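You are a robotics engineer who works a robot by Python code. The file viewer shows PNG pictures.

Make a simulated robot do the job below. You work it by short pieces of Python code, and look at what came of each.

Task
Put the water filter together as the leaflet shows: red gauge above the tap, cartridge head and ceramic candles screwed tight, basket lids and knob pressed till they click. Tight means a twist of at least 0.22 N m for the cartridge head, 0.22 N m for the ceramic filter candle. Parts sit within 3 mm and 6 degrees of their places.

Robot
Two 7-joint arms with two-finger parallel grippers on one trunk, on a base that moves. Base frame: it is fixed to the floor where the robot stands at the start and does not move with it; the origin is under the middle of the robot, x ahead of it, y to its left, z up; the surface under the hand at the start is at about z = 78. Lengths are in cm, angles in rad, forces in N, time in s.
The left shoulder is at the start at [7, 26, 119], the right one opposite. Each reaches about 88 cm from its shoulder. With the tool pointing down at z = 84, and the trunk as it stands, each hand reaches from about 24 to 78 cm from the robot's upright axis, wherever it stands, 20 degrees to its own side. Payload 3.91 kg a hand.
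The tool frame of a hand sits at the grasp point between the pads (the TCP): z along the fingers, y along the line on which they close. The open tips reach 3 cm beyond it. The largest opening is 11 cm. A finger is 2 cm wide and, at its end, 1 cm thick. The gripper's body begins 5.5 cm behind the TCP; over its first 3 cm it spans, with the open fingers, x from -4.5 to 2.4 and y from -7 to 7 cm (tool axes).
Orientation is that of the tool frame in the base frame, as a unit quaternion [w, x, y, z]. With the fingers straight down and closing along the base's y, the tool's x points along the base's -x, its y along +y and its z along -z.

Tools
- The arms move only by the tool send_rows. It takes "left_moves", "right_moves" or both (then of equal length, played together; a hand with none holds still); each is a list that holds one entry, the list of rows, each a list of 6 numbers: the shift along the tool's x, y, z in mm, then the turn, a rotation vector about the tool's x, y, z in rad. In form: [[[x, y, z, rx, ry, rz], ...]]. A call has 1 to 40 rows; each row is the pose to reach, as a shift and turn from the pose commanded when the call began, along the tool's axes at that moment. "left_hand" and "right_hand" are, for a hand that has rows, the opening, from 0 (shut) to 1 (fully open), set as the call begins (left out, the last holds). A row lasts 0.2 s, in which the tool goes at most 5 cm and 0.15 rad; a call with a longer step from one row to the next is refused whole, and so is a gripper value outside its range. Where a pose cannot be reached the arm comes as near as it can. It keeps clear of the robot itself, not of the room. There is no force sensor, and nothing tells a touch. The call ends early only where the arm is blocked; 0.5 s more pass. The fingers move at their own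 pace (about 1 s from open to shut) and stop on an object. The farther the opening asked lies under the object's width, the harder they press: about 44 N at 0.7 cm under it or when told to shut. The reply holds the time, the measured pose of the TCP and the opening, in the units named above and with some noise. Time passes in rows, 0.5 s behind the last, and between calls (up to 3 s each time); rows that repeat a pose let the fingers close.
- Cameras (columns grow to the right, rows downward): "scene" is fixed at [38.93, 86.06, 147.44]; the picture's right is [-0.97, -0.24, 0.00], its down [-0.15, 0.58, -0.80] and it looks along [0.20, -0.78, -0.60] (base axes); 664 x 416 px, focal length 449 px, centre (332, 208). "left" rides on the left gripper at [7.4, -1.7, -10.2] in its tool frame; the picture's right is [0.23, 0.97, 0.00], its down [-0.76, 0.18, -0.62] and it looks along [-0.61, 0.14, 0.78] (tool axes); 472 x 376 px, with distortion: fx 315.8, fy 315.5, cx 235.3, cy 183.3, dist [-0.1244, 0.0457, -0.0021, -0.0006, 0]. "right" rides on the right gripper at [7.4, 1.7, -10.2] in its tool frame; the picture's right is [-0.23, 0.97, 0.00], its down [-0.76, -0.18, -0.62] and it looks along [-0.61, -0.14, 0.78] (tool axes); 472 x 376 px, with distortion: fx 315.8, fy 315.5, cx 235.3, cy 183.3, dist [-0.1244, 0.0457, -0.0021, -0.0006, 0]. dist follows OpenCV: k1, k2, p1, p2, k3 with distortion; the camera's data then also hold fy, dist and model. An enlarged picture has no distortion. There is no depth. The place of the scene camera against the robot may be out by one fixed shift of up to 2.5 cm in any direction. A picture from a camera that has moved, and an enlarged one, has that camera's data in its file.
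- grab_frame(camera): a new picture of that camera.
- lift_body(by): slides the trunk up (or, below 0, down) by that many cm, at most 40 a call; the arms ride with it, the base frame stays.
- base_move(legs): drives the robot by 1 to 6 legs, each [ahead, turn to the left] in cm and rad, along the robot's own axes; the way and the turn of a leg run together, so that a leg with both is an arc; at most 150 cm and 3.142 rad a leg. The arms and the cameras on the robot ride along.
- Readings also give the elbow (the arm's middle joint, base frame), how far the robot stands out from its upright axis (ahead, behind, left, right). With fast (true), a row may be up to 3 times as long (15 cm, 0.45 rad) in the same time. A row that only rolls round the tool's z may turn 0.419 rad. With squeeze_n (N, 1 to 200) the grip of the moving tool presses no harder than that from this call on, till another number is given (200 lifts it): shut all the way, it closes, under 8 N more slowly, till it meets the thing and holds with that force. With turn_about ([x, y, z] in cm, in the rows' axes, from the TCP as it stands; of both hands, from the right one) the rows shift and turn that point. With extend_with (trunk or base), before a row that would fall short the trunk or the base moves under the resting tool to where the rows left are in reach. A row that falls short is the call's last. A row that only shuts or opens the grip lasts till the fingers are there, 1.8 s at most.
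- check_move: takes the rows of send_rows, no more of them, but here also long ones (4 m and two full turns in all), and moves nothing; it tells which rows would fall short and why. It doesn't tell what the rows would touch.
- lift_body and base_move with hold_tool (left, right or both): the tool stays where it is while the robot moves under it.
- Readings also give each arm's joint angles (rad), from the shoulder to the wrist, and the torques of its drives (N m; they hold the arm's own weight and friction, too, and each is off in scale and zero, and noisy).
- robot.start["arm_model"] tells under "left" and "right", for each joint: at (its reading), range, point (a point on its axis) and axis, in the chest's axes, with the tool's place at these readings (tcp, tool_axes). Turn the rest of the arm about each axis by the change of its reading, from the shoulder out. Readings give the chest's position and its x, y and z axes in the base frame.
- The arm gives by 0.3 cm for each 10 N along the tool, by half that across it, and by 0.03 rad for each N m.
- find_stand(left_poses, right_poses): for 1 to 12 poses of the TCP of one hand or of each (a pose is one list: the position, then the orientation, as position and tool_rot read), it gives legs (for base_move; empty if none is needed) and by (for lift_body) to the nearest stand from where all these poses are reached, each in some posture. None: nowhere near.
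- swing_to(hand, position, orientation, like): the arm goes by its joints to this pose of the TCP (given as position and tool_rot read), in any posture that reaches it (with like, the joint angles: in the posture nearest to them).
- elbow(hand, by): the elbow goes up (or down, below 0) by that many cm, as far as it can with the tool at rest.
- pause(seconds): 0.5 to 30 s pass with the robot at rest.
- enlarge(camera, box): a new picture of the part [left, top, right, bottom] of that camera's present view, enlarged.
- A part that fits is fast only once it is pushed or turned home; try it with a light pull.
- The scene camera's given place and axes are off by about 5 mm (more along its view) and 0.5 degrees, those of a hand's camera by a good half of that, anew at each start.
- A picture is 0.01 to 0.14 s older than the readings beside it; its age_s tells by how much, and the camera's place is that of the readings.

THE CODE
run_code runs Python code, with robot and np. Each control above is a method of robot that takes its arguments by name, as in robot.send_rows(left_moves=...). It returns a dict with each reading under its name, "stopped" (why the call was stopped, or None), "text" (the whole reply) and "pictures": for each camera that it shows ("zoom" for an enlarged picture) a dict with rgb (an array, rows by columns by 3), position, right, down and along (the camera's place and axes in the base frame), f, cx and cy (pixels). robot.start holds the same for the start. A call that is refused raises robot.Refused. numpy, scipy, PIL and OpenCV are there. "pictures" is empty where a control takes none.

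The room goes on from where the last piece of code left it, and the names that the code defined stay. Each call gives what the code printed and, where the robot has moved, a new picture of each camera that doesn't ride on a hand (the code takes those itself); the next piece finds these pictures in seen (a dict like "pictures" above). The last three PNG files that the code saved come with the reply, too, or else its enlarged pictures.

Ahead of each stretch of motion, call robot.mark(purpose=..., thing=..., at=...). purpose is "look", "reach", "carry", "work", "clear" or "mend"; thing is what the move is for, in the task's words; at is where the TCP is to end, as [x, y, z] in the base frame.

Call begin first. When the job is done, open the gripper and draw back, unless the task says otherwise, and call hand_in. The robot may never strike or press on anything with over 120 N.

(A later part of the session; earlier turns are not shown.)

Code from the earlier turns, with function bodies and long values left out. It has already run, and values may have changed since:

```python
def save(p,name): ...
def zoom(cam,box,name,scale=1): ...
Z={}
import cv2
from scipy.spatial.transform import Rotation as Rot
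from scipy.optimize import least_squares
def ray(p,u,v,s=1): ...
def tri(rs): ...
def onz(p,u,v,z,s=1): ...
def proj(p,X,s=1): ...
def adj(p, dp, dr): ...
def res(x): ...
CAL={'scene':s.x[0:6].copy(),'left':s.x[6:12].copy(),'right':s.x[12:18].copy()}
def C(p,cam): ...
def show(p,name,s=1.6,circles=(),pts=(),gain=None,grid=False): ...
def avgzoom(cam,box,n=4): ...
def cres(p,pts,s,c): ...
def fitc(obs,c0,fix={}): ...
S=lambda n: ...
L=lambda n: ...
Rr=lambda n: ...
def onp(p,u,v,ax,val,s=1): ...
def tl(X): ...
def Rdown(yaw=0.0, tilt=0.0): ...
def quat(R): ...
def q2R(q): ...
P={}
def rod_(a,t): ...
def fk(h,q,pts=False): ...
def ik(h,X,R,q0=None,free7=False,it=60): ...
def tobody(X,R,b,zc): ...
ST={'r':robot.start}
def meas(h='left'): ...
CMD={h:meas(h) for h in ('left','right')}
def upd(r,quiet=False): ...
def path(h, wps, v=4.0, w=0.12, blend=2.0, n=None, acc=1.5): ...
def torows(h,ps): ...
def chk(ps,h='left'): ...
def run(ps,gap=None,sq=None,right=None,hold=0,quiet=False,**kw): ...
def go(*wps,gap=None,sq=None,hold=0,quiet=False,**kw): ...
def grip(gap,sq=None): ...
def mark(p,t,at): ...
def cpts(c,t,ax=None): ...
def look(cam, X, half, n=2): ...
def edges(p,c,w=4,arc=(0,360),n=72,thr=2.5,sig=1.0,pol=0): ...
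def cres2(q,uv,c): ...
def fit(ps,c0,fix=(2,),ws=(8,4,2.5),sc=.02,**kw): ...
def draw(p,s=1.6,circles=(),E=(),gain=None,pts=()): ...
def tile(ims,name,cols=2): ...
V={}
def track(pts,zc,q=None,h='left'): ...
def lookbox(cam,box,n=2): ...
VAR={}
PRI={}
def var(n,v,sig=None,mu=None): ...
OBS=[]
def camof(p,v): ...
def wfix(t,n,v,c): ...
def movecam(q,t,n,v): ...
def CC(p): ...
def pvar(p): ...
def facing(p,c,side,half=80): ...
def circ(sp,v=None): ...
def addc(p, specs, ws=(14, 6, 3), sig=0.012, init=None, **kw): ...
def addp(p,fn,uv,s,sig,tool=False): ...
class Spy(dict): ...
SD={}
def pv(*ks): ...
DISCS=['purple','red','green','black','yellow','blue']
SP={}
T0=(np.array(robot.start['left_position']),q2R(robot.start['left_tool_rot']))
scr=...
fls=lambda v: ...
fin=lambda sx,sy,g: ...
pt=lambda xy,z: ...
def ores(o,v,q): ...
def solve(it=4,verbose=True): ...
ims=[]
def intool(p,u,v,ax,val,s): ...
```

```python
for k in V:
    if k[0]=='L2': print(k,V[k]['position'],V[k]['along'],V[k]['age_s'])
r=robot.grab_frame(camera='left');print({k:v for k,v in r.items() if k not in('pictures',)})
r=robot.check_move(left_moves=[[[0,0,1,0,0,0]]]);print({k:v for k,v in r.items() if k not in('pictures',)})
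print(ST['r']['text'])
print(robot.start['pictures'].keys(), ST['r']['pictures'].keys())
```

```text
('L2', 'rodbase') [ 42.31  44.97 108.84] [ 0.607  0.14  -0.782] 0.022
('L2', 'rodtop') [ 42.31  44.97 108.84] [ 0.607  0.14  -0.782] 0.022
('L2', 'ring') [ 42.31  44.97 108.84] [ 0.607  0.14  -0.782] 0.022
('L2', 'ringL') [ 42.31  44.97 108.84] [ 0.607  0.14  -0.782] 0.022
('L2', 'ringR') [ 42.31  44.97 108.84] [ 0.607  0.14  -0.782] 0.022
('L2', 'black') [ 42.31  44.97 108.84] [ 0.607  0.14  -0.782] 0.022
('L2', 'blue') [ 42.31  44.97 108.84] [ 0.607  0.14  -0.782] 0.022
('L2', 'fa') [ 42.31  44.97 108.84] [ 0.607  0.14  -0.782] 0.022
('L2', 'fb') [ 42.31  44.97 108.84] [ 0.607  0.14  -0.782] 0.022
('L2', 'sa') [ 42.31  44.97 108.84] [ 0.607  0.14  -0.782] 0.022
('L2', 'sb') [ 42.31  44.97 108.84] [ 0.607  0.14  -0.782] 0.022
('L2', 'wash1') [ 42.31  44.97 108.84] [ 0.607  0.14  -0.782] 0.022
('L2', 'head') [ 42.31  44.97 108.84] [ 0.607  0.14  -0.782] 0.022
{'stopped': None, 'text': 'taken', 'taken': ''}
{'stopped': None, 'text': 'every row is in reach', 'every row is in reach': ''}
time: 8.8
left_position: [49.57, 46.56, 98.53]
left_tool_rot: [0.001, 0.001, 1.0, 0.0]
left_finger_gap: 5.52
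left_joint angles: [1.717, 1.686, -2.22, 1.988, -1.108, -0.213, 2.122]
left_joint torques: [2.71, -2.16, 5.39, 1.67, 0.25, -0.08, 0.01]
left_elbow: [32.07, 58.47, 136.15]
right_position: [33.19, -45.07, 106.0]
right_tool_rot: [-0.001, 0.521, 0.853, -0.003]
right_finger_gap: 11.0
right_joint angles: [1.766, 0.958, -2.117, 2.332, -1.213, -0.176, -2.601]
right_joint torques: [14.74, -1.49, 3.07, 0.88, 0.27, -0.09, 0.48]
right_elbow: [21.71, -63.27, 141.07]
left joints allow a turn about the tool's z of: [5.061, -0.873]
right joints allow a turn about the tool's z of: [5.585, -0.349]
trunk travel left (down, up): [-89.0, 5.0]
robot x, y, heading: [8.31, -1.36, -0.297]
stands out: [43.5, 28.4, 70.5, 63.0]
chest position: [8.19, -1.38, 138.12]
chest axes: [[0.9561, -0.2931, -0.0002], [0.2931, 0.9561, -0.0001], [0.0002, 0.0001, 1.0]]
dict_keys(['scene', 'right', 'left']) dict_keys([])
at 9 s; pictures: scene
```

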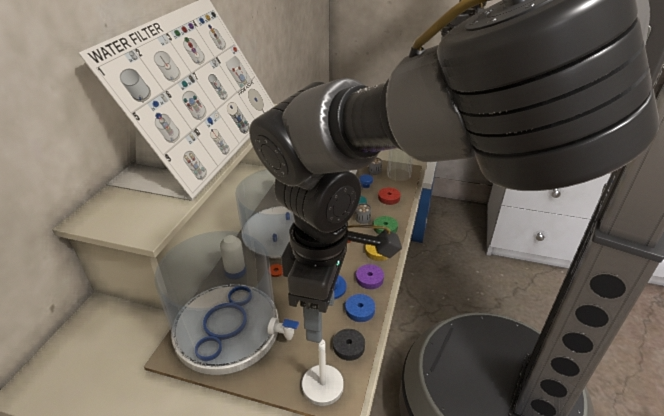

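```python
mr=np.array([.2268,.9739,0]);mr/=np.linalg.norm(mr);ma=np.array([-.6069,.1413,.7821]);ma-=mr*(ma@mr);ma/=np.linalg.norm(ma)
MR=np.stack([mr,np.cross(ma,mr),ma],1);MP=np.array([7.38,-1.72,-10.22])
TOOL={}
def settool(p,Xread):
    Rc=np.stack([p['right'],p['down'],p['along']],1);U,_,Vt=np.linalg.svd(Rc);R=U@Vt@MR.T
    Xc=np.array(p['position'])-R@MP
    TOOL[p['t']]=((Xc+Xread)/2,R,Xc,np.array(Xread))
for p in [Z['L1'],V['L1','up'],V['L2','fa']]: settool(p,p['tcp'][0])
def toolof(t,v):
    X,R=TOOL[t][:2];Rn,Tn=wfix(t,v.get('n_left_%s'%t),v,X);return Rn@X+Tn,Rn@R
def camof(p,v):
    cam=p['cam']
    if cam=='left':
        X,R=toolof(p['t'],v);q=dict(p);q['position']=X+R@MP;q['right'],q['down'],q['along']=(R@MR).T
        return adj(q,v['cal_left'][:3],v['cal_left'][3:])
    q=adj(p,v['cal_'+cam][:3],v['cal_'+cam][3:])
    return q if cam=='scene' else movecam(q,p['t'],v.get('n_right_%s'%p['t']),v)
def ores(o,v,q):
    k,p,sp,uv,sig=o
    if k=='c': r=cres2(q,uv,circ(sp,v));return r/sig*np.sqrt(4/len(r))
    X=np.array(sp(v),float)
    if k=='t':
        T_,R=toolof(p['t'],v);X=T_+R@X
    return (proj(q,X)-uv)/q['f']*np.linalg.norm(X-q['position'])/sig
def pvar(p):
    cam='left' if p['cam']=='scene' else p['cam']
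    var('n_%s_%s'%(cam,p['t']),np.zeros(6),[.06]*3+[.001]*3)
for k in PRI:
    if k[:2]=='n_':PRI[k]=(np.zeros(6),np.array([.06 if 'left' in k else .09]*3+[.001]*3))
def intool(p,u,v,ax,val,s):
    q=CC(p);X,R=toolof(p['t'],VAR);o,d=ray(q,u,v,s);o=R.T@(o-X);d=R.T@d;return o+d*(val-o[ax])/d[ax]
def upd(r,quiet=False):
    ST['r']=r;t=r['time']
    p=robot.grab_frame(camera='left')['pictures']['left'];p['t']=t;p['cam']='left';settool(p,np.array(r['left_position']));ST['pic']=p
    X,R,Xc,Xr=TOOL[t];cX,cR=CMD['left']
    if not quiet: print('t',t,'stop',r['stopped'],'L',X,'read-cmd',Xr-cX,'cam-cmd',Xc-cX,'rerr',Rot.from_matrix(R@cR.T).as_rotvec().round(4),'gap',r['left_finger_gap'],'q',np.array(r['left_joint angles']),'tau',r['left_joint torques'],'zc',r['chest position'][2])
    return r
def look(cam,X,half,n=2):
    p=robot.grab_frame(camera=cam)['pictures'][cam];p['cam']=cam;p['t']=ST['r']['time'];p=CC(p)
    u,v=proj(p,X);d=(np.array(X)-p['position'])@p['along'];H,W_=p['rgb'].shape[:2]
    hw=min(max(half*p['f']/d,W_/12),W_/2-1);hh=hw*H/W_
    u=np.clip(u,hw,W_-hw);v=np.clip(v,hh,H-hh)
    return lookbox(cam,[int(u-hw),int(v-hh),int(u+hw),int(v+hh)],n)
solve(5);pv()
for t in TOOL: print(t,toolof(t,VAR)[0],TOOL[t][2],TOOL[t][3])
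```

```text
cost 145.7 obs 80 worst [(11, 'scene', 8.8, 't', 54.1), (10, 'scene', 0.0, 't', 22.9), (19, 'scene', 0.0, 't', 6.3), (55, 'left', 0.0, ('ring', 'z_ring', 'r_rin'), 5.4)]
cal_scene [0.7886, 1.3479, 1.4062, -0.006, 0.0003, -0.0] +- [0.096, 0.08, 0.167, 0.001, 0.001, 0.001]
cal_left [-0.2593, -0.0061, 0.0828, -0.0047, 0.0025, 0.0016] +- [0.013, 0.034, 0.056, 0.001, 0.001, 0.001]
cal_right [0.2024, -0.0532, 0.1211, -0.001, -0.0035, 0.0014] +- [0.217, 0.112, 0.147, 0.001, 0.002, 0.001]
odo [0.0897, 0.0285, -0.0003] +- [0.074, 0.086, 0.001]
purple [46.551, 21.188] +- [0.062, 0.157]
red [46.868, -7.848] +- [0.079, 0.22]
green [45.939, 4.268] +- [0.07, 0.192]
black [47.162, 38.126] +- [0.061, 0.129]
yellow [46.241, 12.723] +- [0.065, 0.174]
blue [46.857, 29.662] +- [0.06, 0.142]
rodbase [49.595, 46.597] +- [0.055, 0.055]
head [53.849, 25.352] +- [0.053, 0.056]
wash1 [65.774, 23.783] +- [0.06, 0.06]
wash2 [54.128, 10.134] +- [0.061, 0.079]
ring [69.469, 39.812] +- [0.062, 0.054]
ringL [69.68, 45.888] +- [0.063, 0.058]
ringR [69.242, 33.742] +- [0.061, 0.054]
tl1 [53.916, -3.783] +- [0.077, 0.212]
tl2 [64.606, -0.451] +- [0.087, 0.209]
bask1 [51.593, 2.006] +- [31.623, 31.623]
bask2 [52.605, -19.865] +- [0.143, 0.841]
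z_disc [80.443] +- [0.164]
r_disc [2.778] +- [0.008]
r_hole [0.564] +- [0.003]
z_plate [80.14] +- [0.088]
r_plate [3.281] +- [0.013]
z_rod [90.715] +- [0.074]
r_rodtop [0.408] +- [0.011]
z_head [81.23] +- [0.084]
r_hhole [0.526] +- [0.005]
z_wash [79.517] +- [0.088]
r_wash [1.587] +- [0.006]
r_whole [0.555] +- [0.003]
z_ring [81.699] +- [0.082]
r_rin [3.342] +- [0.012]
r_rout [3.768] +- [0.013]
r_sin [1.851] +- [0.008]
r_sout [2.188] +- [0.009]
z_tl [79.984] +- [0.166]
r_tl [2.021] +- [0.008]
z_bask [82.335] +- [0.496]
r_bask [1.622] +- [0.026]
scr [2.256, 4.574, 2.509, -6.287] +- [0.022, 0.018, 0.012, 0.057]
fin [0.96, 0.021, 2.979] +- [0.01, 0.015, 0.047]
fl [2.445, -9.93] +- [0.089, 0.079]
n_left_8.8 [-0.0318, -0.0058, 0.0317, 0.0003, -0.002, -0.0004] +- [0.051, 0.054, 0.043, 0.001, 0.001, 0.001]
n_left_0.0 [0.017, 0.0188, 0.0018, 0.0009, 0.0002, 0.0003] +- [0.056, 0.055, 0.044, 0.001, 0.001, 0.001]
n_right_0.0 [-0.0302, -0.0397, 0.0347, -0.0001, -0.0001, -0.0002] +- [0.077, 0.075, 0.071, 0.001, 0.001, 0.001]
n_left_3.3 [0.006, -0.0137, -0.0082, -0.0002, -0.0001, -0.0] +- [0.052, 0.053, 0.057, 0.001, 0.001, 0.001]
n_right_3.3 [0.0523, 0.0434, -0.0462, 0.0001, 0.0001, 0.0001] +- [0.077, 0.078, 0.072, 0.001, 0.001, 0.001]
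0.0 [ 55.089  31.272 105.925] [ 54.938  31.208 105.886] [ 55.01  31.27 105.96]
3.3 [ 70.116  12.473 112.949] [ 70.089  12.444 112.984] [ 70.13  12.53 112.93]
8.8 [49.6   46.609 98.606] [49.693 46.67  98.619] [49.57 46.56 98.53]
at 9 s; pictures: none, as the robot has not moved
```

```python
del OBS[10:12];solve(3)
X=CMD['left'][0].copy();X[2]=90.4
go((X,Rdown(0)),gap=3.0,v=3)
V['L3','plate']=look('left',np.r_[VAR['rodbase'],80.1],4.5);V['L3','rod']=look('left',np.r_[VAR['rodbase'],90],2.5)
grip(0,sq=30)
V['L4','plate']=look('left',np.r_[VAR['rodbase'],80.1],4.5);V['L4','rod']=look('left',np.r_[VAR['rodbase'],90],2.5)
V['S4','plate']=look('scene',np.r_[VAR['rodbase'],83],4.5)
tile([draw(V[k],1.3,circles=[circ(SP['rodbase'][0][0]),circ(SP['rodtop'][0][0])]) for k in [('L3','plate'),('L3','rod'),('L4','plate'),('L4','rod')]],'a.png')
```

```text
cost 92.2 obs 78 worst [(53, 'left', 0.0, ('ring', 'z_ring', 'r_rin'), 5.4), (73, 'left', 3.3, ('ringR', 'z_ring', 'r_sout'), 4.2), (47, 'scene', 3.3, ('tl2', 'z_tl', 'r_tl'), 3.8), (72, 'left', 8.8, ('ringL', 'z_ring', 'r_sout'), 3.2)]
t 10.2 stop None L [49.424 46.509 90.418] read-cmd [-0.06 -0.02  0.03] cam-cmd [-0.092 -0.082  0.005] rerr [ 0.    -0.001 -0.   ] gap 2.99 q [ 1.374  1.51  -2.257  1.843 -0.709 -0.222  2.101] tau [4.47, 3.49, 3.81, 1.42, 0.12, -0.12, -0.19] zc 137.7
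t 11.4 stop None L [49.476 46.513 90.431] read-cmd [ 0.01 -0.1   0.03] cam-cmd [-0.058  0.007  0.032] rerr [ 0.001  0.001 -0.003] gap 0.92 q [ 1.374  1.508 -2.257  1.84  -0.707 -0.22   2.1  ] tau [4.64, 4.24, 4.54, 1.46, -0.04, 0.02, -0.05] zc 137.7
at 11 s; pictures: scene, a.png
```

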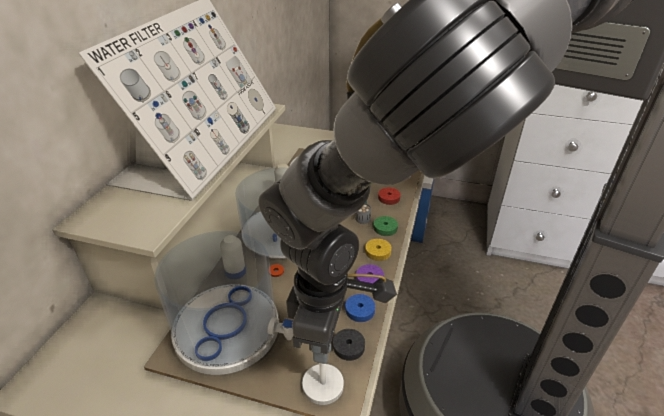

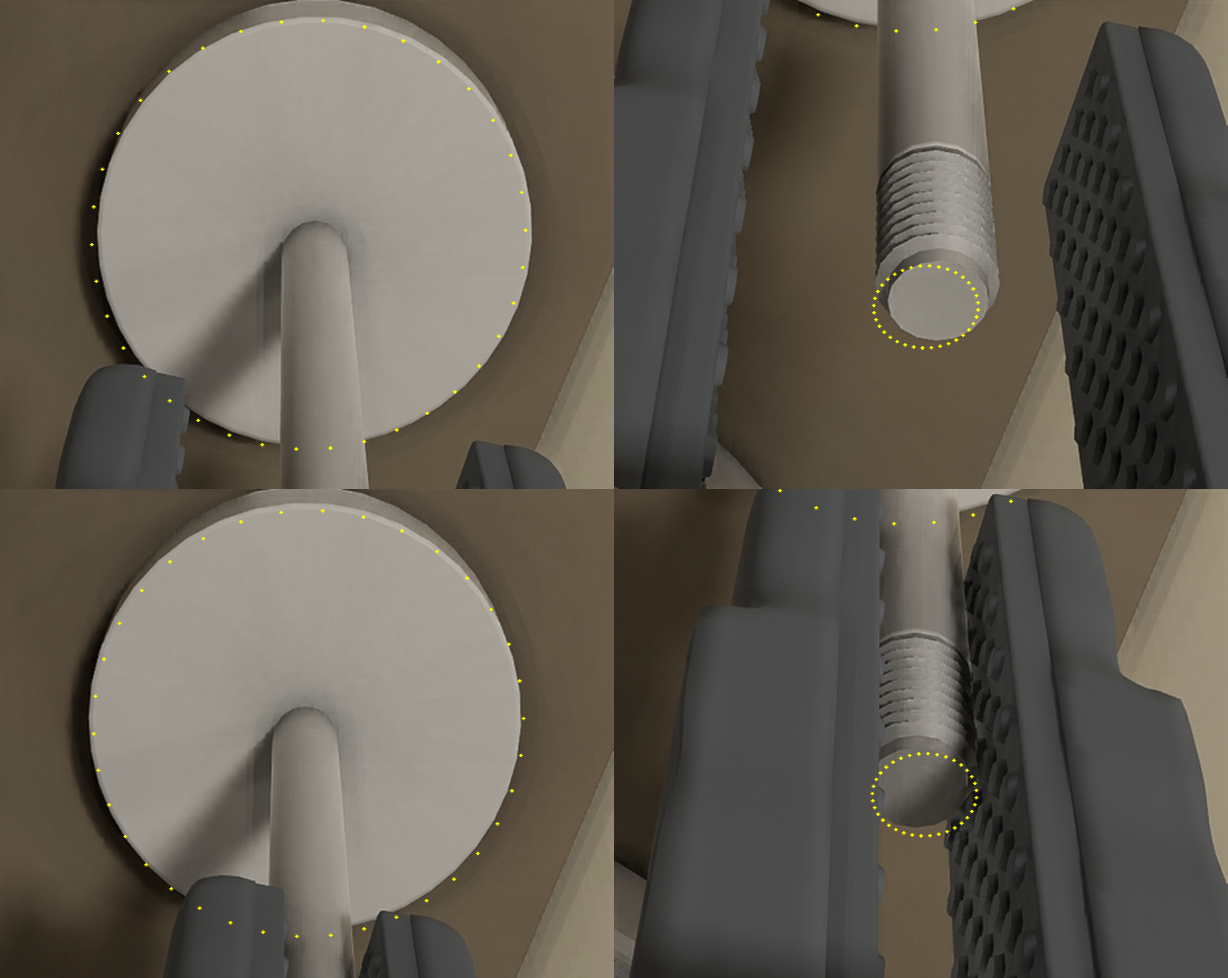

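```python
addc(V['L3','plate'],[(SP['rodbase'][0][0],'far',95)],ws=(8,4,3));addp(V['L3','rod'],pt('rodbase','z_rod'),(938-614,300),1.3,.015);solve(3);pv('cal_left','ring','z_ring','z_plate','z_rod','r_plate')
cx,cy=VAR['ring']
ps=path('left',[((50.3,46.3,97),Rdown(0)),((55.5,44.5,108.2),Rdown(0)),((cx,cy,108.4),Rdown(0)),((cx,cy,95.3),Rdown(0))],blend=3,v=3.5)
chk(ps)
mark('carry','cartridge rod with its foot',(cx,cy,92.6))
run(ps)
V['L5','ring']=look('left',(cx,cy,82.5),5.5);V['S5','ring']=look('scene',(cx,cy,83),5)
tile([draw(V[k],1.6,circles=[circ(SP['ring'][0][0]),circ(SP['ring'][1][0])]) for k in [('L5','ring'),('S5','ring')]],'a.png',1)
save(ST['pic'],'b.png')
```

```text
cost 94.4 obs 80 worst [(53, 'left', 0.0, ('ring', 'z_ring', 'r_rin'), 5.4), (73, 'left', 3.3, ('ringR', 'z_ring', 'r_sout'), 4.2), (47, 'scene', 3.3, ('tl2', 'z_tl', 'r_tl'), 3.8), (72, 'left', 8.8, ('ringL', 'z_ring', 'r_sout'), 3.2)]
cal_left [-0.2491, -0.0192, -0.0095, -0.0058, 0.0026, 0.001] +- [0.013, 0.034, 0.055, 0.001, 0.001, 0.001]
ring [69.424, 39.852] +- [0.06, 0.045]
z_ring [81.736] +- [0.076]
z_plate [80.148] +- [0.082]
z_rod [90.745] +- [0.07]
r_plate [3.29] +- [0.012]
every row is in reach
t 15.0 stop None L [69.299 39.924 95.207] read-cmd [-0.114  0.148 -0.09 ] cam-cmd [-0.135 -0.005 -0.096] rerr [ 0.001 -0.    -0.003] gap 0.92 q [ 1.442  1.107 -2.012  1.356 -1.014  0.056  2.145] tau [15.28, 1.58, 6.25, -0.27, -0.01, 0.01, -0.13] zc 137.83
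at 15 s; pictures: scene, a.png, b.png
```

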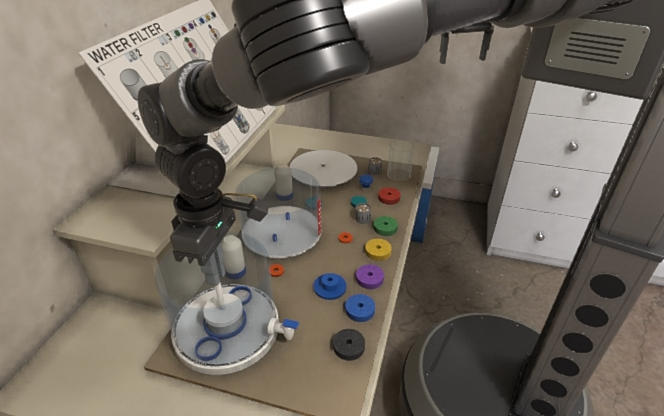

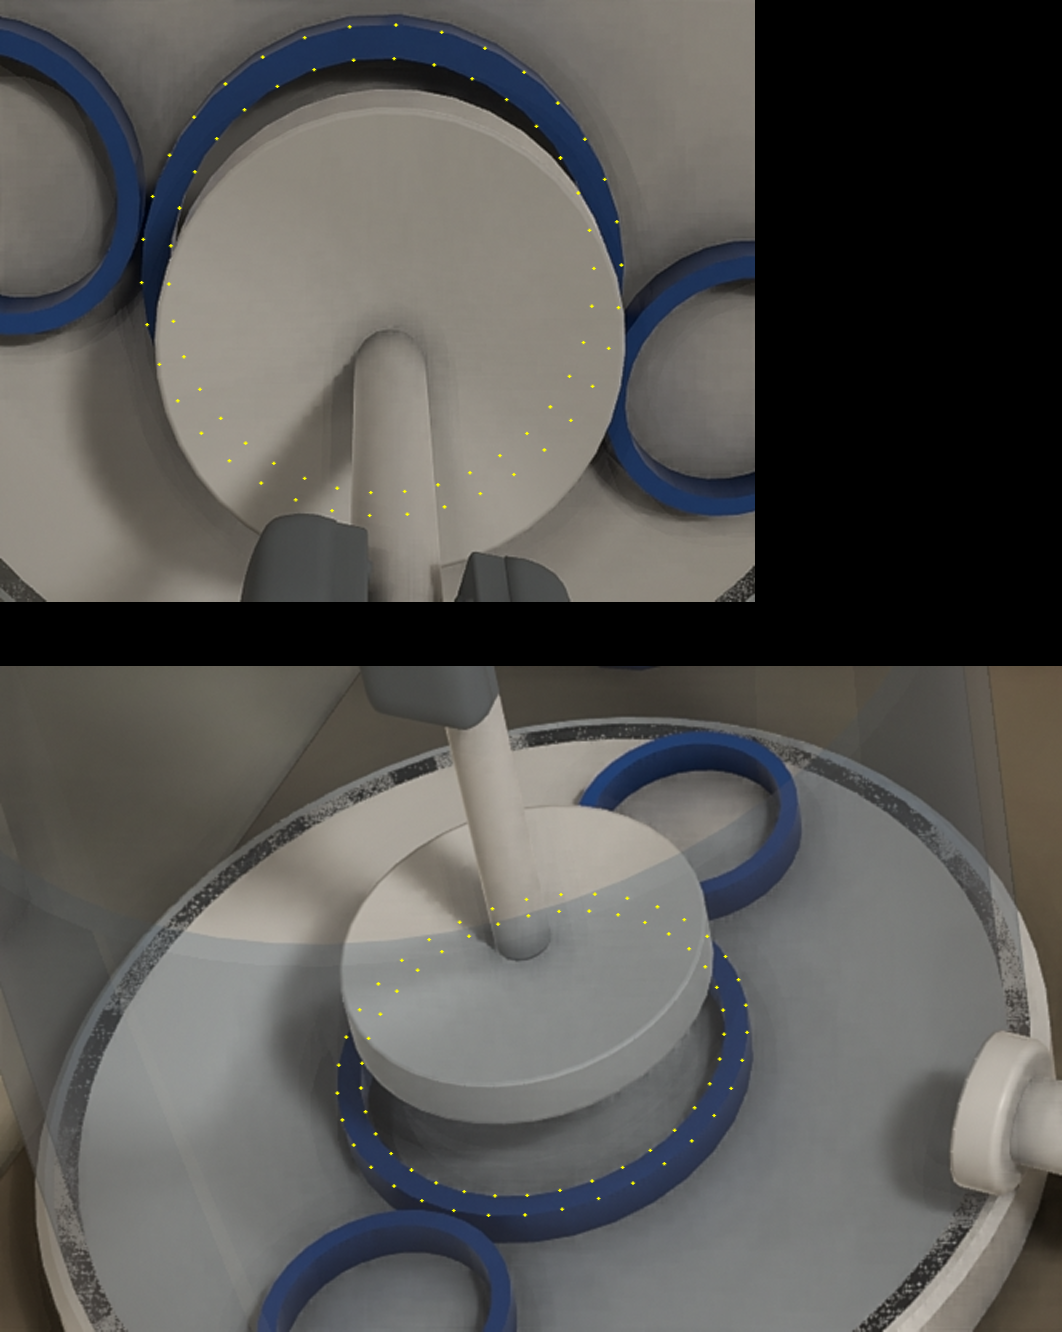

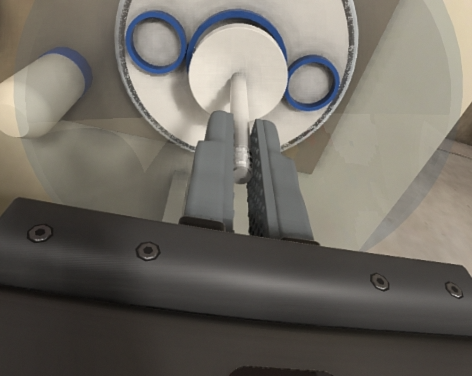

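```python
for k in('ringL','ringR'): V['L5',k]=look('left',np.r_[VAR[k],81.7],3.2,3)
V['L5','all']=lookbox('left',[1,1,471,375],4)
var('pl5',[69.4,39.85]);var('z_pl5',84.95,.5)
ims=[addc(V['L5','ring'],[(SP['ring'][0][0],'near',55)],ws=(6,3))]
for k in('ringL','ringR'): ims.append(addc(V['L5',k],SP[k],ws=(8,4,3)))
ims.append(addc(V['L5','ring'],[(('pl5','z_pl5','r_plate'),'far',105)],ws=(8,4,3)))
ims.append(addc(V['S5','ring'],[(('pl5','z_pl5','r_plate'),'far',90)],ws=(8,4,3)))
tile(ims,'a.png',3);solve();pv('cal_left','ring','ringL','ringR','z_ring','pl5','z_pl5','r_plate','r_rin','r_sin','n_left_15.0')
print(toolof(15.0,VAR))
cx,cy=VAR['ring']
tile([draw(V['L5','all'],2.6,gain=(60,160),circles=[(cx,cy,94.65,8.9),(cx,cy,94.65,8.45)])],'b.png')
```

```text
cost 105.5 obs 87 worst [(86, 'scene', 15.0, ('pl5', 'z_pl5', 'r_plate'), 6.7), (53, 'left', 0.0, ('ring', 'z_ring', 'r_rin'), 5.6), (73, 'left', 3.3, ('ringR', 'z_ring', 'r_sout'), 4.2), (47, 'scene', 3.3, ('tl2', 'z_tl', 'r_tl'), 3.9)]
cal_left [-0.2498, -0.0218, -0.0075, -0.006, 0.0027, 0.0009] +- [0.012, 0.034, 0.054, 0.001, 0.001, 0.001]
ring [69.424, 39.855] +- [0.048, 0.037]
ringL [69.635, 45.935] +- [0.049, 0.039]
ringR [69.2, 33.78] +- [0.048, 0.039]
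z_ring [81.753] +- [0.071]
pl5 [69.278, 39.92] +- [0.049, 0.037]
z_pl5 [84.882] +- [0.071]
r_plate [3.29] +- [0.01]
r_rin [3.349] +- [0.01]
r_sin [1.856] +- [0.006]
n_left_15.0 [-0.0015, -0.0113, -0.0292, -0.0002, -0.0001, 0.0003] +- [0.039, 0.036, 0.035, 0.001, 0.001, 0.001]
(array([69.298, 39.912, 95.178]), array([[-1.   ,  0.002,  0.001],
       [ 0.002,  1.   ,  0.   ],
       [-0.001,  0.   , -1.   ]]))
at 15 s; pictures: a.png, b.png
```

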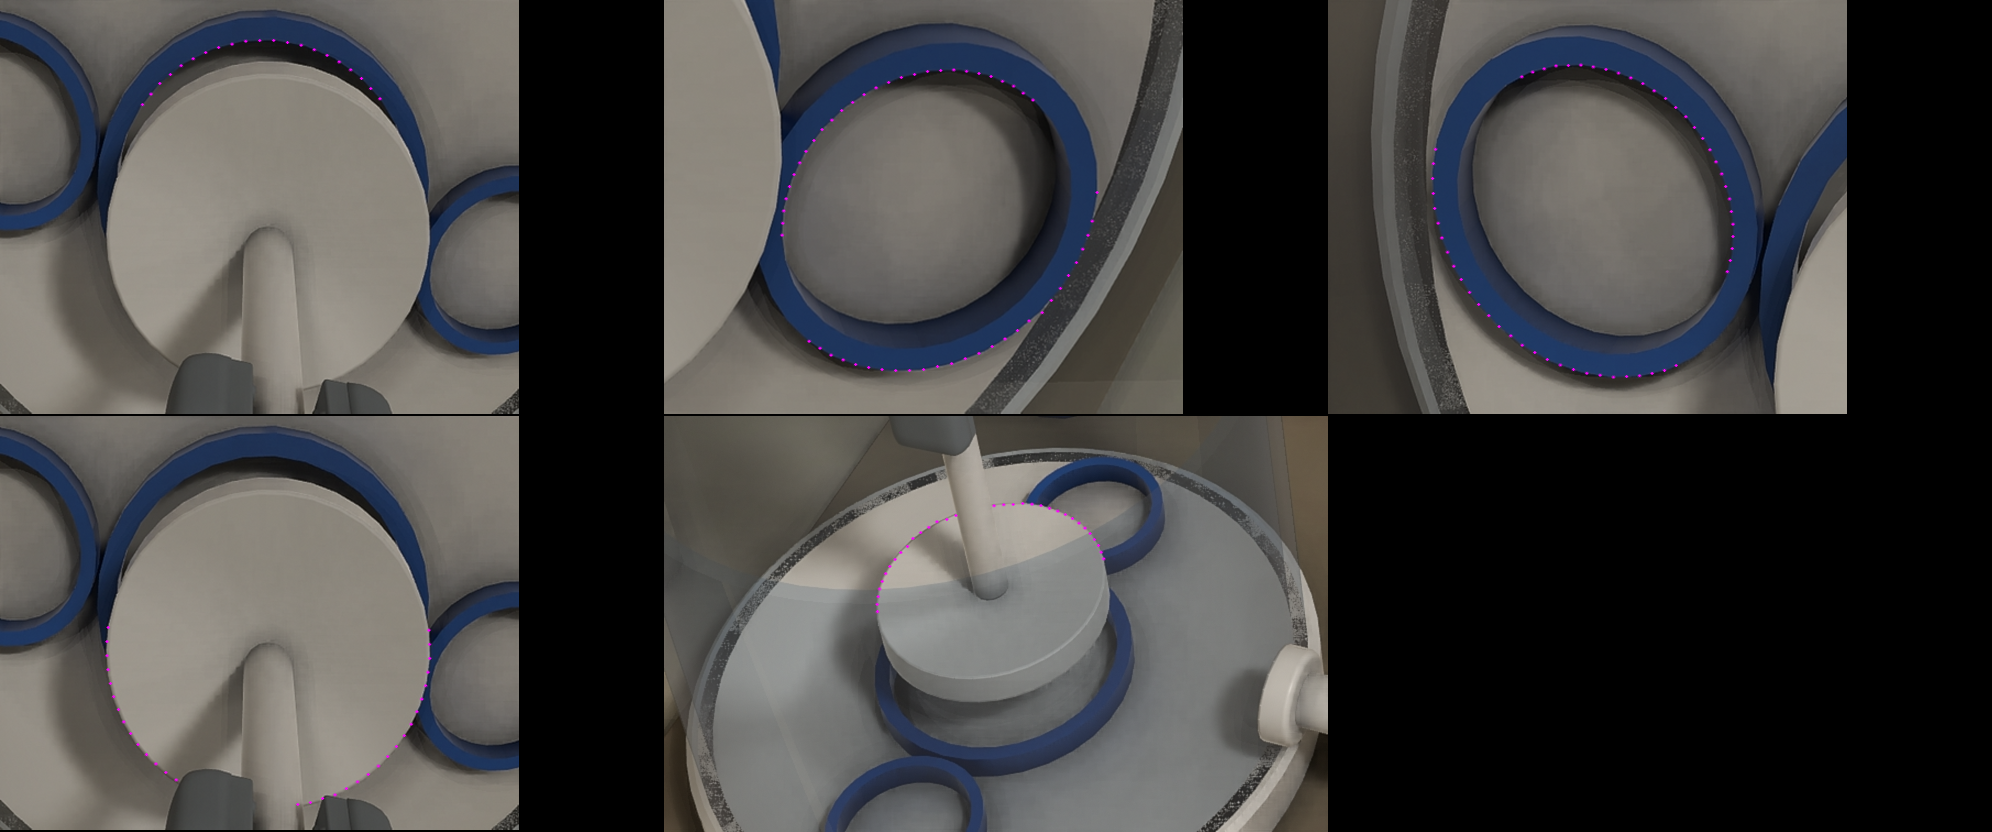

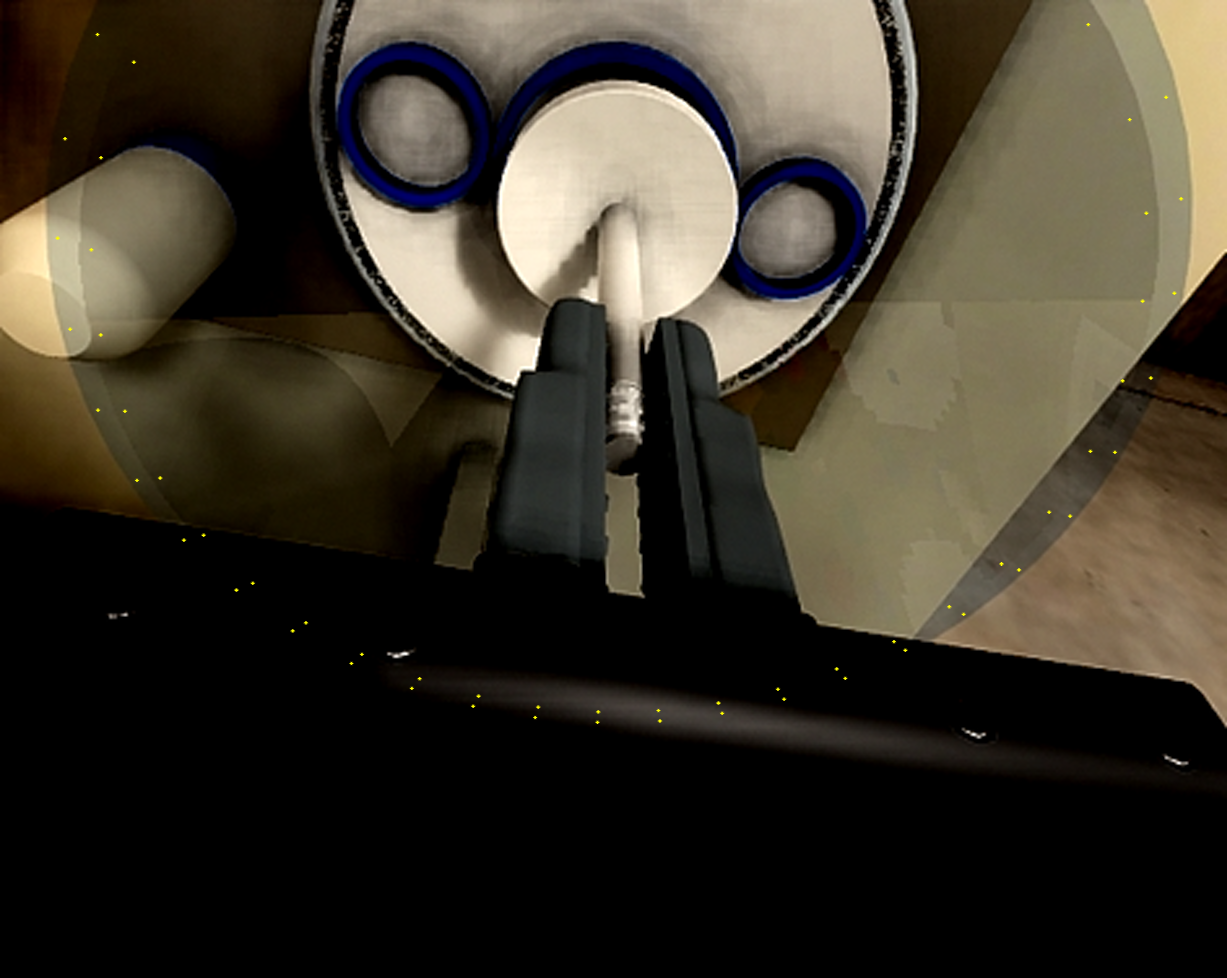

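```python
def zfit(p,xy,z0,r,side,half=60,ws=(10,5,3),**kw):
    c=[xy[0],xy[1],z0,r];c,E,st=fit(p,c,fix=(0,1,3),ws=ws,arc=facing(p,c,side,half),**kw);return round(c[2],3),st
print('floor',zfit(V['S0','ring'],VAR['ring'],81.0,VAR['r_rout'][0],'near'),zfit(V['S0','ringL'],VAR['ringL'],81.0,VAR['r_sout'][0],'near'),zfit(V['L5','ringL'],VAR['ringL'],81.0,VAR['r_sin'][0],'far'),zfit(V['L0','ring'],VAR['ring'],81.0,VAR['r_rin'][0],'far'))
print('plate bottom now',zfit(V['S5','ring'],VAR['pl5'],83.7,VAR['r_plate'][0],'near'),'on mat',zfit(V['S0','rodbase'],VAR['rodbase'],78.9,VAR['r_plate'][0],'near'))
for k in DISCS: print(k,'bottom',zfit(V['S0',k],VAR[k],78.9,VAR['r_disc'][0],'near'),VAR['z_disc'])
var('z_rim',94.75,.3);var('r_rimo',8.95,.2);var('r_rimi',8.5,.2)
Z['St1']['cam']='scene'
ims=[]
for p in [V['L5','all'],Z['St1'],Z['Lt']]:
  for r0,z0 in((8.97,94.75),(8.5,94.75)):
    c=[cx,cy,z0,r0];e=edges(p,c,4,n=180,thr=1.5)
    OBS.append(('c',p,('ring','z_rim','r_rimo' if r0>8.7 else 'r_rimi'),e,.03))
    ims.append(draw(p,1,E=[e],gain=(40,170)))
tile(ims,'a.png',2);solve();pv('ring','z_rim','r_rimo','r_rimi','pl5','z_ring','z_pl5')
```

```text
floor (np.float64(80.952), (22, 0.004)) (np.float64(80.968), (24, 0.003)) (np.float64(80.963), (23, 0.003)) (np.float64(80.952), (24, 0.004))
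plate bottom now (np.float64(83.864), (25, 0.015)) on mat (np.float64(79.15), (24, 0.003))
purple bottom (np.float64(78.934), (24, 0.003)) [80.434]
red bottom (np.float64(78.953), (25, 0.004)) [80.434]
green bottom (np.float64(78.937), (24, 0.006)) [80.434]
black bottom (np.float64(78.943), (24, 0.003)) [80.434]
yellow bottom (np.float64(78.93), (24, 0.005)) [80.434]
blue bottom (np.float64(78.942), (24, 0.004)) [80.434]
cost 112.6 obs 93 worst [(86, 'scene', 15.0, ('pl5', 'z_pl5', 'r_plate'), 7.2), (53, 'left', 0.0, ('ring', 'z_ring', 'r_rin'), 5.7), (73, 'left', 3.3, ('ringR', 'z_ring', 'r_sout'), 4.3), (47, 'scene', 3.3, ('tl2', 'z_tl', 'r_tl'), 3.9)]
ring [69.419, 39.851] +- [0.047, 0.037]
z_rim [94.723] +- [0.062]
r_rimo [9.003] +- [0.022]
r_rimi [8.566] +- [0.021]
pl5 [69.274, 39.918] +- [0.048, 0.037]
z_ring [81.755] +- [0.069]
z_pl5 [84.887] +- [0.07]
at 15 s; pictures: a.png
```

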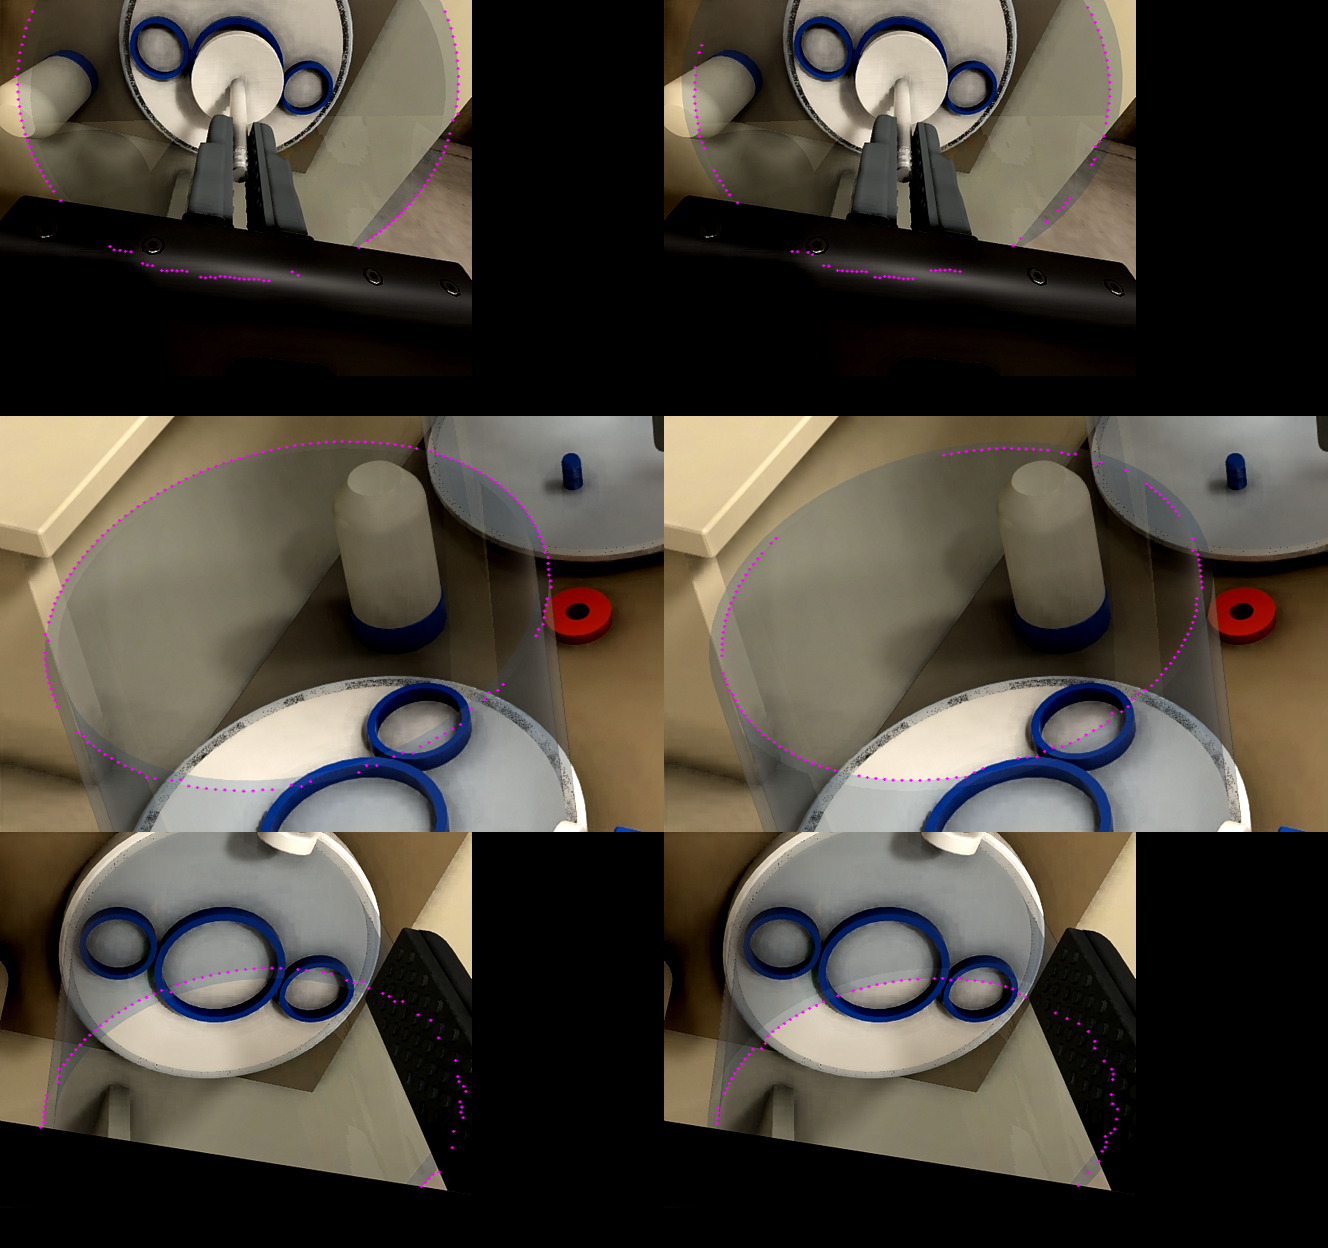

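```python
X=CMD['left'][0].copy();d=np.r_[VAR['ring']-VAR['pl5'],0]
go((X+d+[0,0,-1.0],Rdown(0)),(X+d+[0,0,-2.85],Rdown(0)),v=0.8,blend=.3)
V['L6','ring']=look('left',(cx,cy,82.2),4.5);V['S6','ring']=look('scene',(cx,cy,82),5)
c=[cx,cy,82.16,3.29]
print(fit([V['L6','ring'],V['S6','ring']],c,fix=(3,),arc=(0,360))[::2])
tile([draw(V[k],1.6,circles=[c]) for k in [('L6','ring'),('S6','ring')]],'a.png',2)
```

```text
t 16.2 stop None L [69.475 39.708 93.181] read-cmd [-0.189 -0.005  0.67 ] cam-cmd [ 0.    -0.149  0.793] rerr [-0.001 -0.009 -0.001] gap 0.92 q [ 1.381  1.072 -2.005  1.295 -0.96   0.065  2.131] tau [9.25, 0.99, 3.71, 1.65, 0.41, 0.21, 0.06] zc 137.87
(array([69.49 , 39.881, 82.161,  3.29 ]), (65, 0.011))
at 16 s; pictures: scene
```

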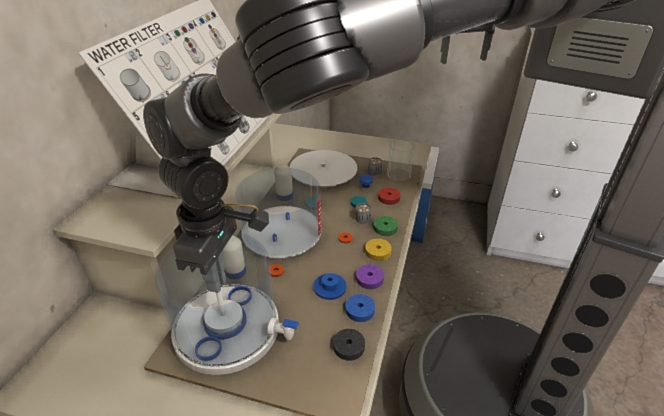

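```python
tile([draw(V[k],1.6) for k in [('L6','ring'),('S6','ring')]],'b.png',1)
```

```text
at 16 s; pictures: b.png
```

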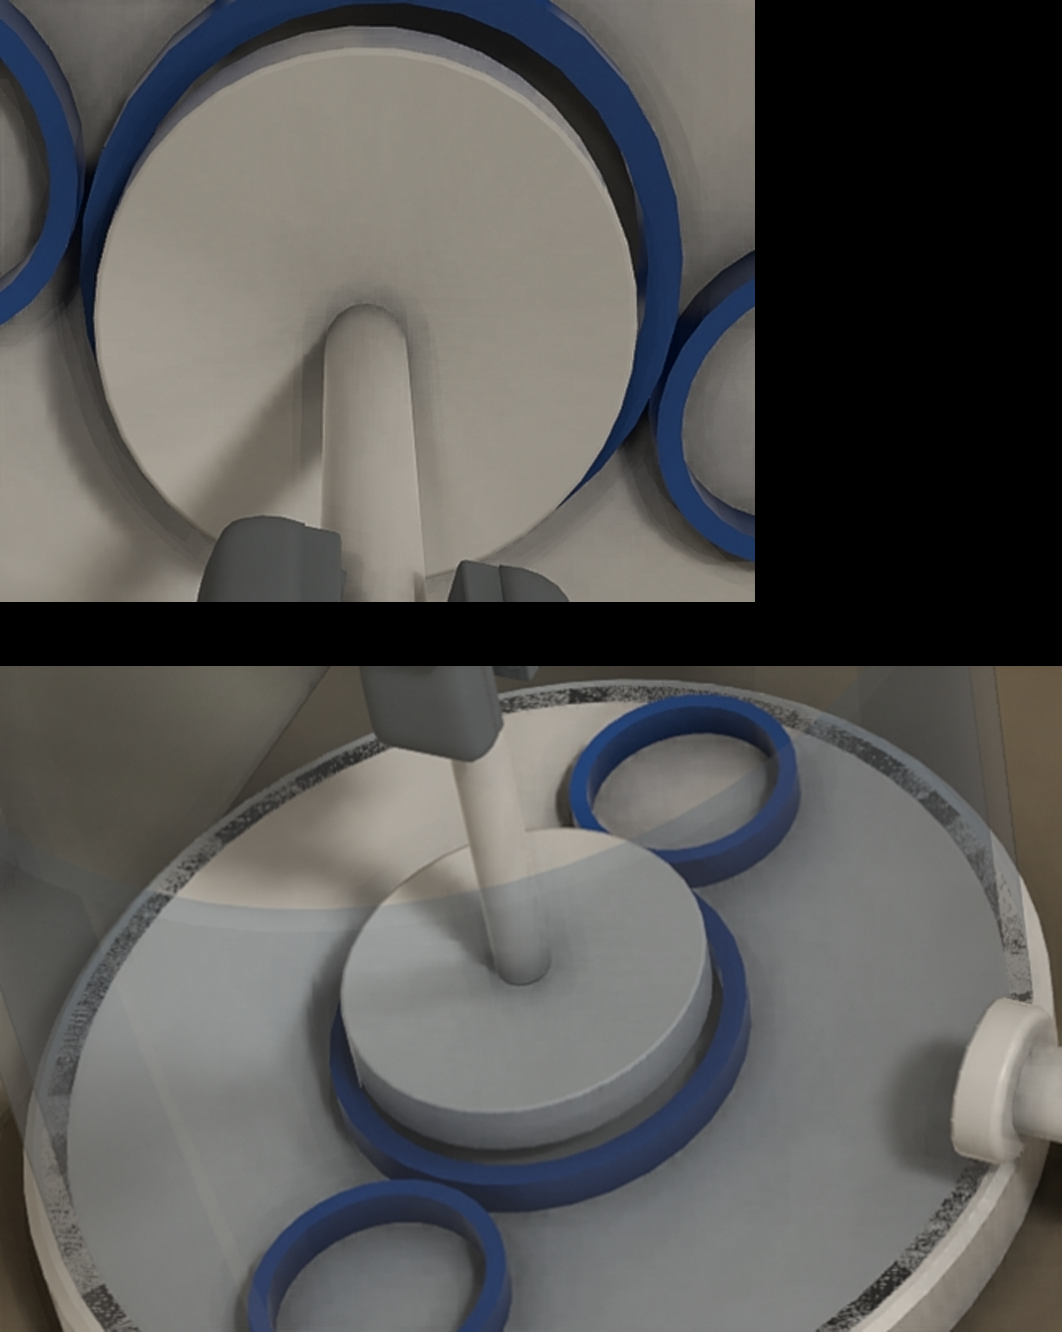

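```python
var('pl6',[69.6,39.65]);var('z_pl6',82.9,.5)
V['L6','ringL']=look('left',np.r_[VAR['ringL'],81.7],3.2,3);V['L6','ringR']=look('left',np.r_[VAR['ringR'],81.7],3.2,3)
n0=len(OBS);ims=[]
for k in('ringL','ringR'): ims.append(addc(V['L6',k],SP[k],ws=(12,6,3)))
solve(2)
ims.append(addc(V['L6','ring'],[(('pl6','z_pl6','r_plate'),'far',110)],ws=(14,8,4,3)))
ims.append(addc(V['S6','ring'],[(('pl6','z_pl6','r_plate'),'far',90)],ws=(14,8,4,3)))
tile(ims,'a.png',2);solve();pv('ring','pl6','z_pl6')
X,R=toolof(16.2,VAR);print(X,CMD['left'][0],Rot.from_matrix(R@Rdown(0).T).as_rotvec(),R.T@(np.r_[VAR['pl6'],VAR['z_pl6']]-X))
X,R=toolof(15.0,VAR);print(R.T@(np.r_[VAR['pl5'],VAR['z_pl5']]-X))
```

```text
cost 121.0 obs 97 worst [(86, 'scene', 15.0, ('pl5', 'z_pl5', 'r_plate'), 7.0), (53, 'left', 0.0, ('ring', 'z_ring', 'r_rin'), 5.7), (73, 'left', 3.3, ('ringR', 'z_ring', 'r_sout'), 4.3), (47, 'scene', 3.3, ('tl2', 'z_tl', 'r_tl'), 3.8)]
cost 118.8 obs 99 worst [(86, 'scene', 15.0, ('pl5', 'z_pl5', 'r_plate'), 7.0), (53, 'left', 0.0, ('ring', 'z_ring', 'r_rin'), 5.7), (73, 'left', 3.3, ('ringR', 'z_ring', 'r_sout'), 4.3), (47, 'scene', 3.3, ('tl2', 'z_tl', 'r_tl'), 3.9)]
ring [69.409, 39.85] +- [0.042, 0.032]
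pl6 [69.585, 39.692] +- [0.043, 0.033]
z_pl6 [82.911] +- [0.068]
[69.493 39.714 93.163] [69.569 39.785 92.45 ] [-0.001 -0.009 -0.001] [-0.003 -0.014 10.252]
[ 0.027  0.002 10.289]
at 16 s; pictures: a.png
```

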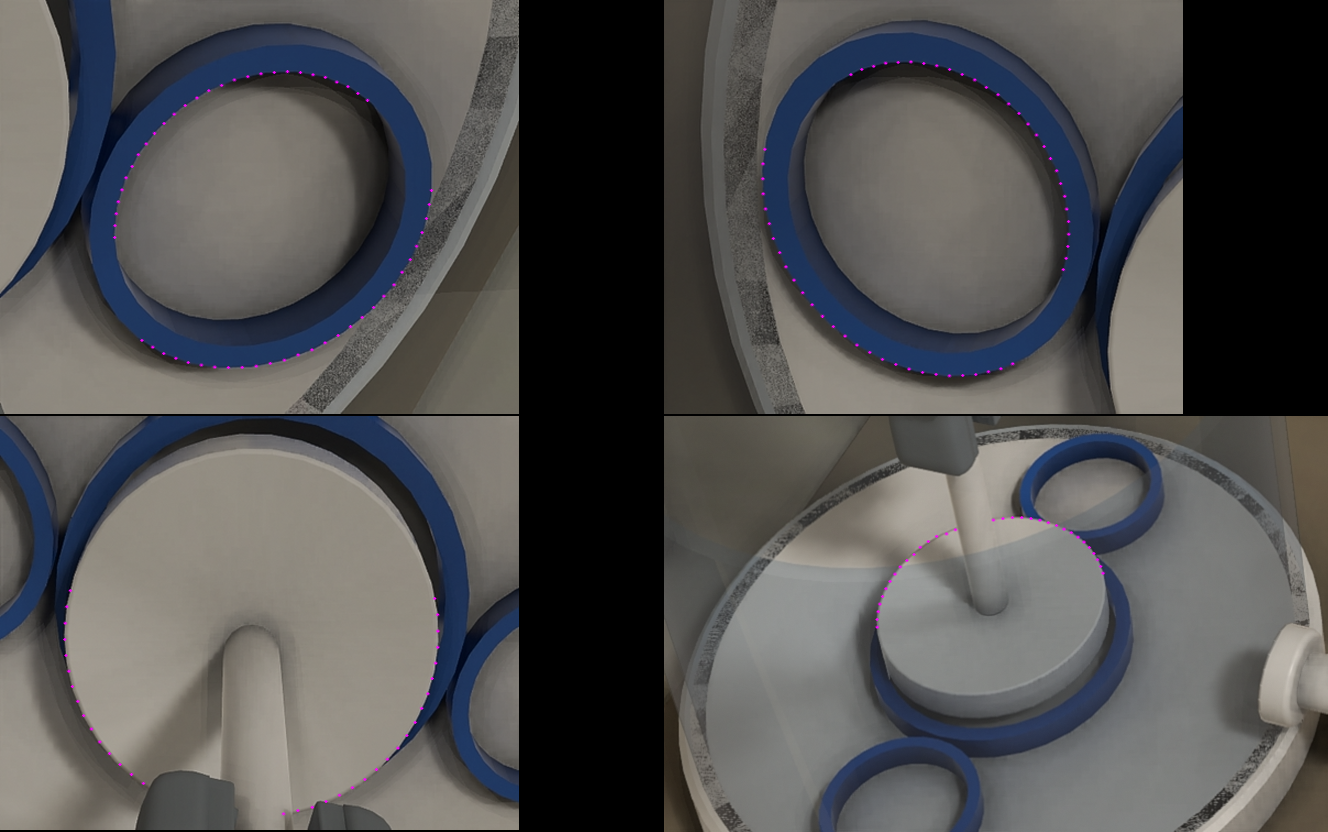

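```python
mark('mend','cartridge rod with its foot',(69.41,39.85,92.4))
X=CMD['left'][0].copy()
go(((X[0],X[1],93.35),Rdown(0)),((69.41,39.89,93.5),Rdown(0)),v=0.6,blend=.1,hold=1)
def platepos(tag,z):
    V[tag,'ring']=look('left',(cx,cy,82.5),5);V[tag,'S']=look('scene',(cx,cy,82),5)
    for k in('ringL','ringR'): V[tag,k]=look('left',np.r_[VAR[k],81.7],3.2,3);addc(V[tag,k],SP[k],ws=(12,6,3))
    solve(2);var('pl'+tag,VAR['ring']);var('z_pl'+tag,z,.5)
    ims=[addc(V[tag,'ring'],[(('pl'+tag,'z_pl'+tag,'r_plate'),'far',110)],ws=(14,8,4,3)),addc(V[tag,'S'],[(('pl'+tag,'z_pl'+tag,'r_plate'),'far',90)],ws=(14,8,4,3))]
    tile(ims,'a.png',2);solve(3)
    print('plate-ring',VAR['pl'+tag]-VAR['ring'],'z',VAR['z_pl'+tag],'tool-cmd',toolof(ST['r']['time'],VAR)[0]-CMD['left'][0])
platepos('7',83.2)
```

```text
t 17.0 stop None L [69.308 39.724 93.619] read-cmd [-0.12 -0.15  0.17] cam-cmd [-0.084 -0.181  0.068] rerr [ 0.001 -0.001 -0.004] gap 0.92 q [ 1.395  1.086 -2.     1.323 -0.981  0.056  2.138] tau [13.97, 2.05, 5.35, -0.31, 0.05, 0.0, -0.06] zc 137.78
cost 129.9 obs 103 worst [(86, 'scene', 15.0, ('pl5', 'z_pl5', 'r_plate'), 7.0), (53, 'left', 0.0, ('ring', 'z_ring', 'r_rin'), 5.6), (73, 'left', 3.3, ('ringR', 'z_ring', 'r_sout'), 4.4), (47, 'scene', 3.3, ('tl2', 'z_tl', 'r_tl'), 3.9)]
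cost 128.7 obs 105 worst [(86, 'scene', 15.0, ('pl5', 'z_pl5', 'r_plate'), 7.0), (53, 'left', 0.0, ('ring', 'z_ring', 'r_rin'), 5.6), (104, 'scene', 17.0, ('pl7', 'z_pl7', 'r_plate'), 4.6), (73, 'left', 3.3, ('ringR', 'z_ring', 'r_sout'), 4.4)]
plate-ring [-0.042 -0.132] z [83.305] tool-cmd [-0.075 -0.164  0.086]
at 17 s; pictures: scene, a.png
```

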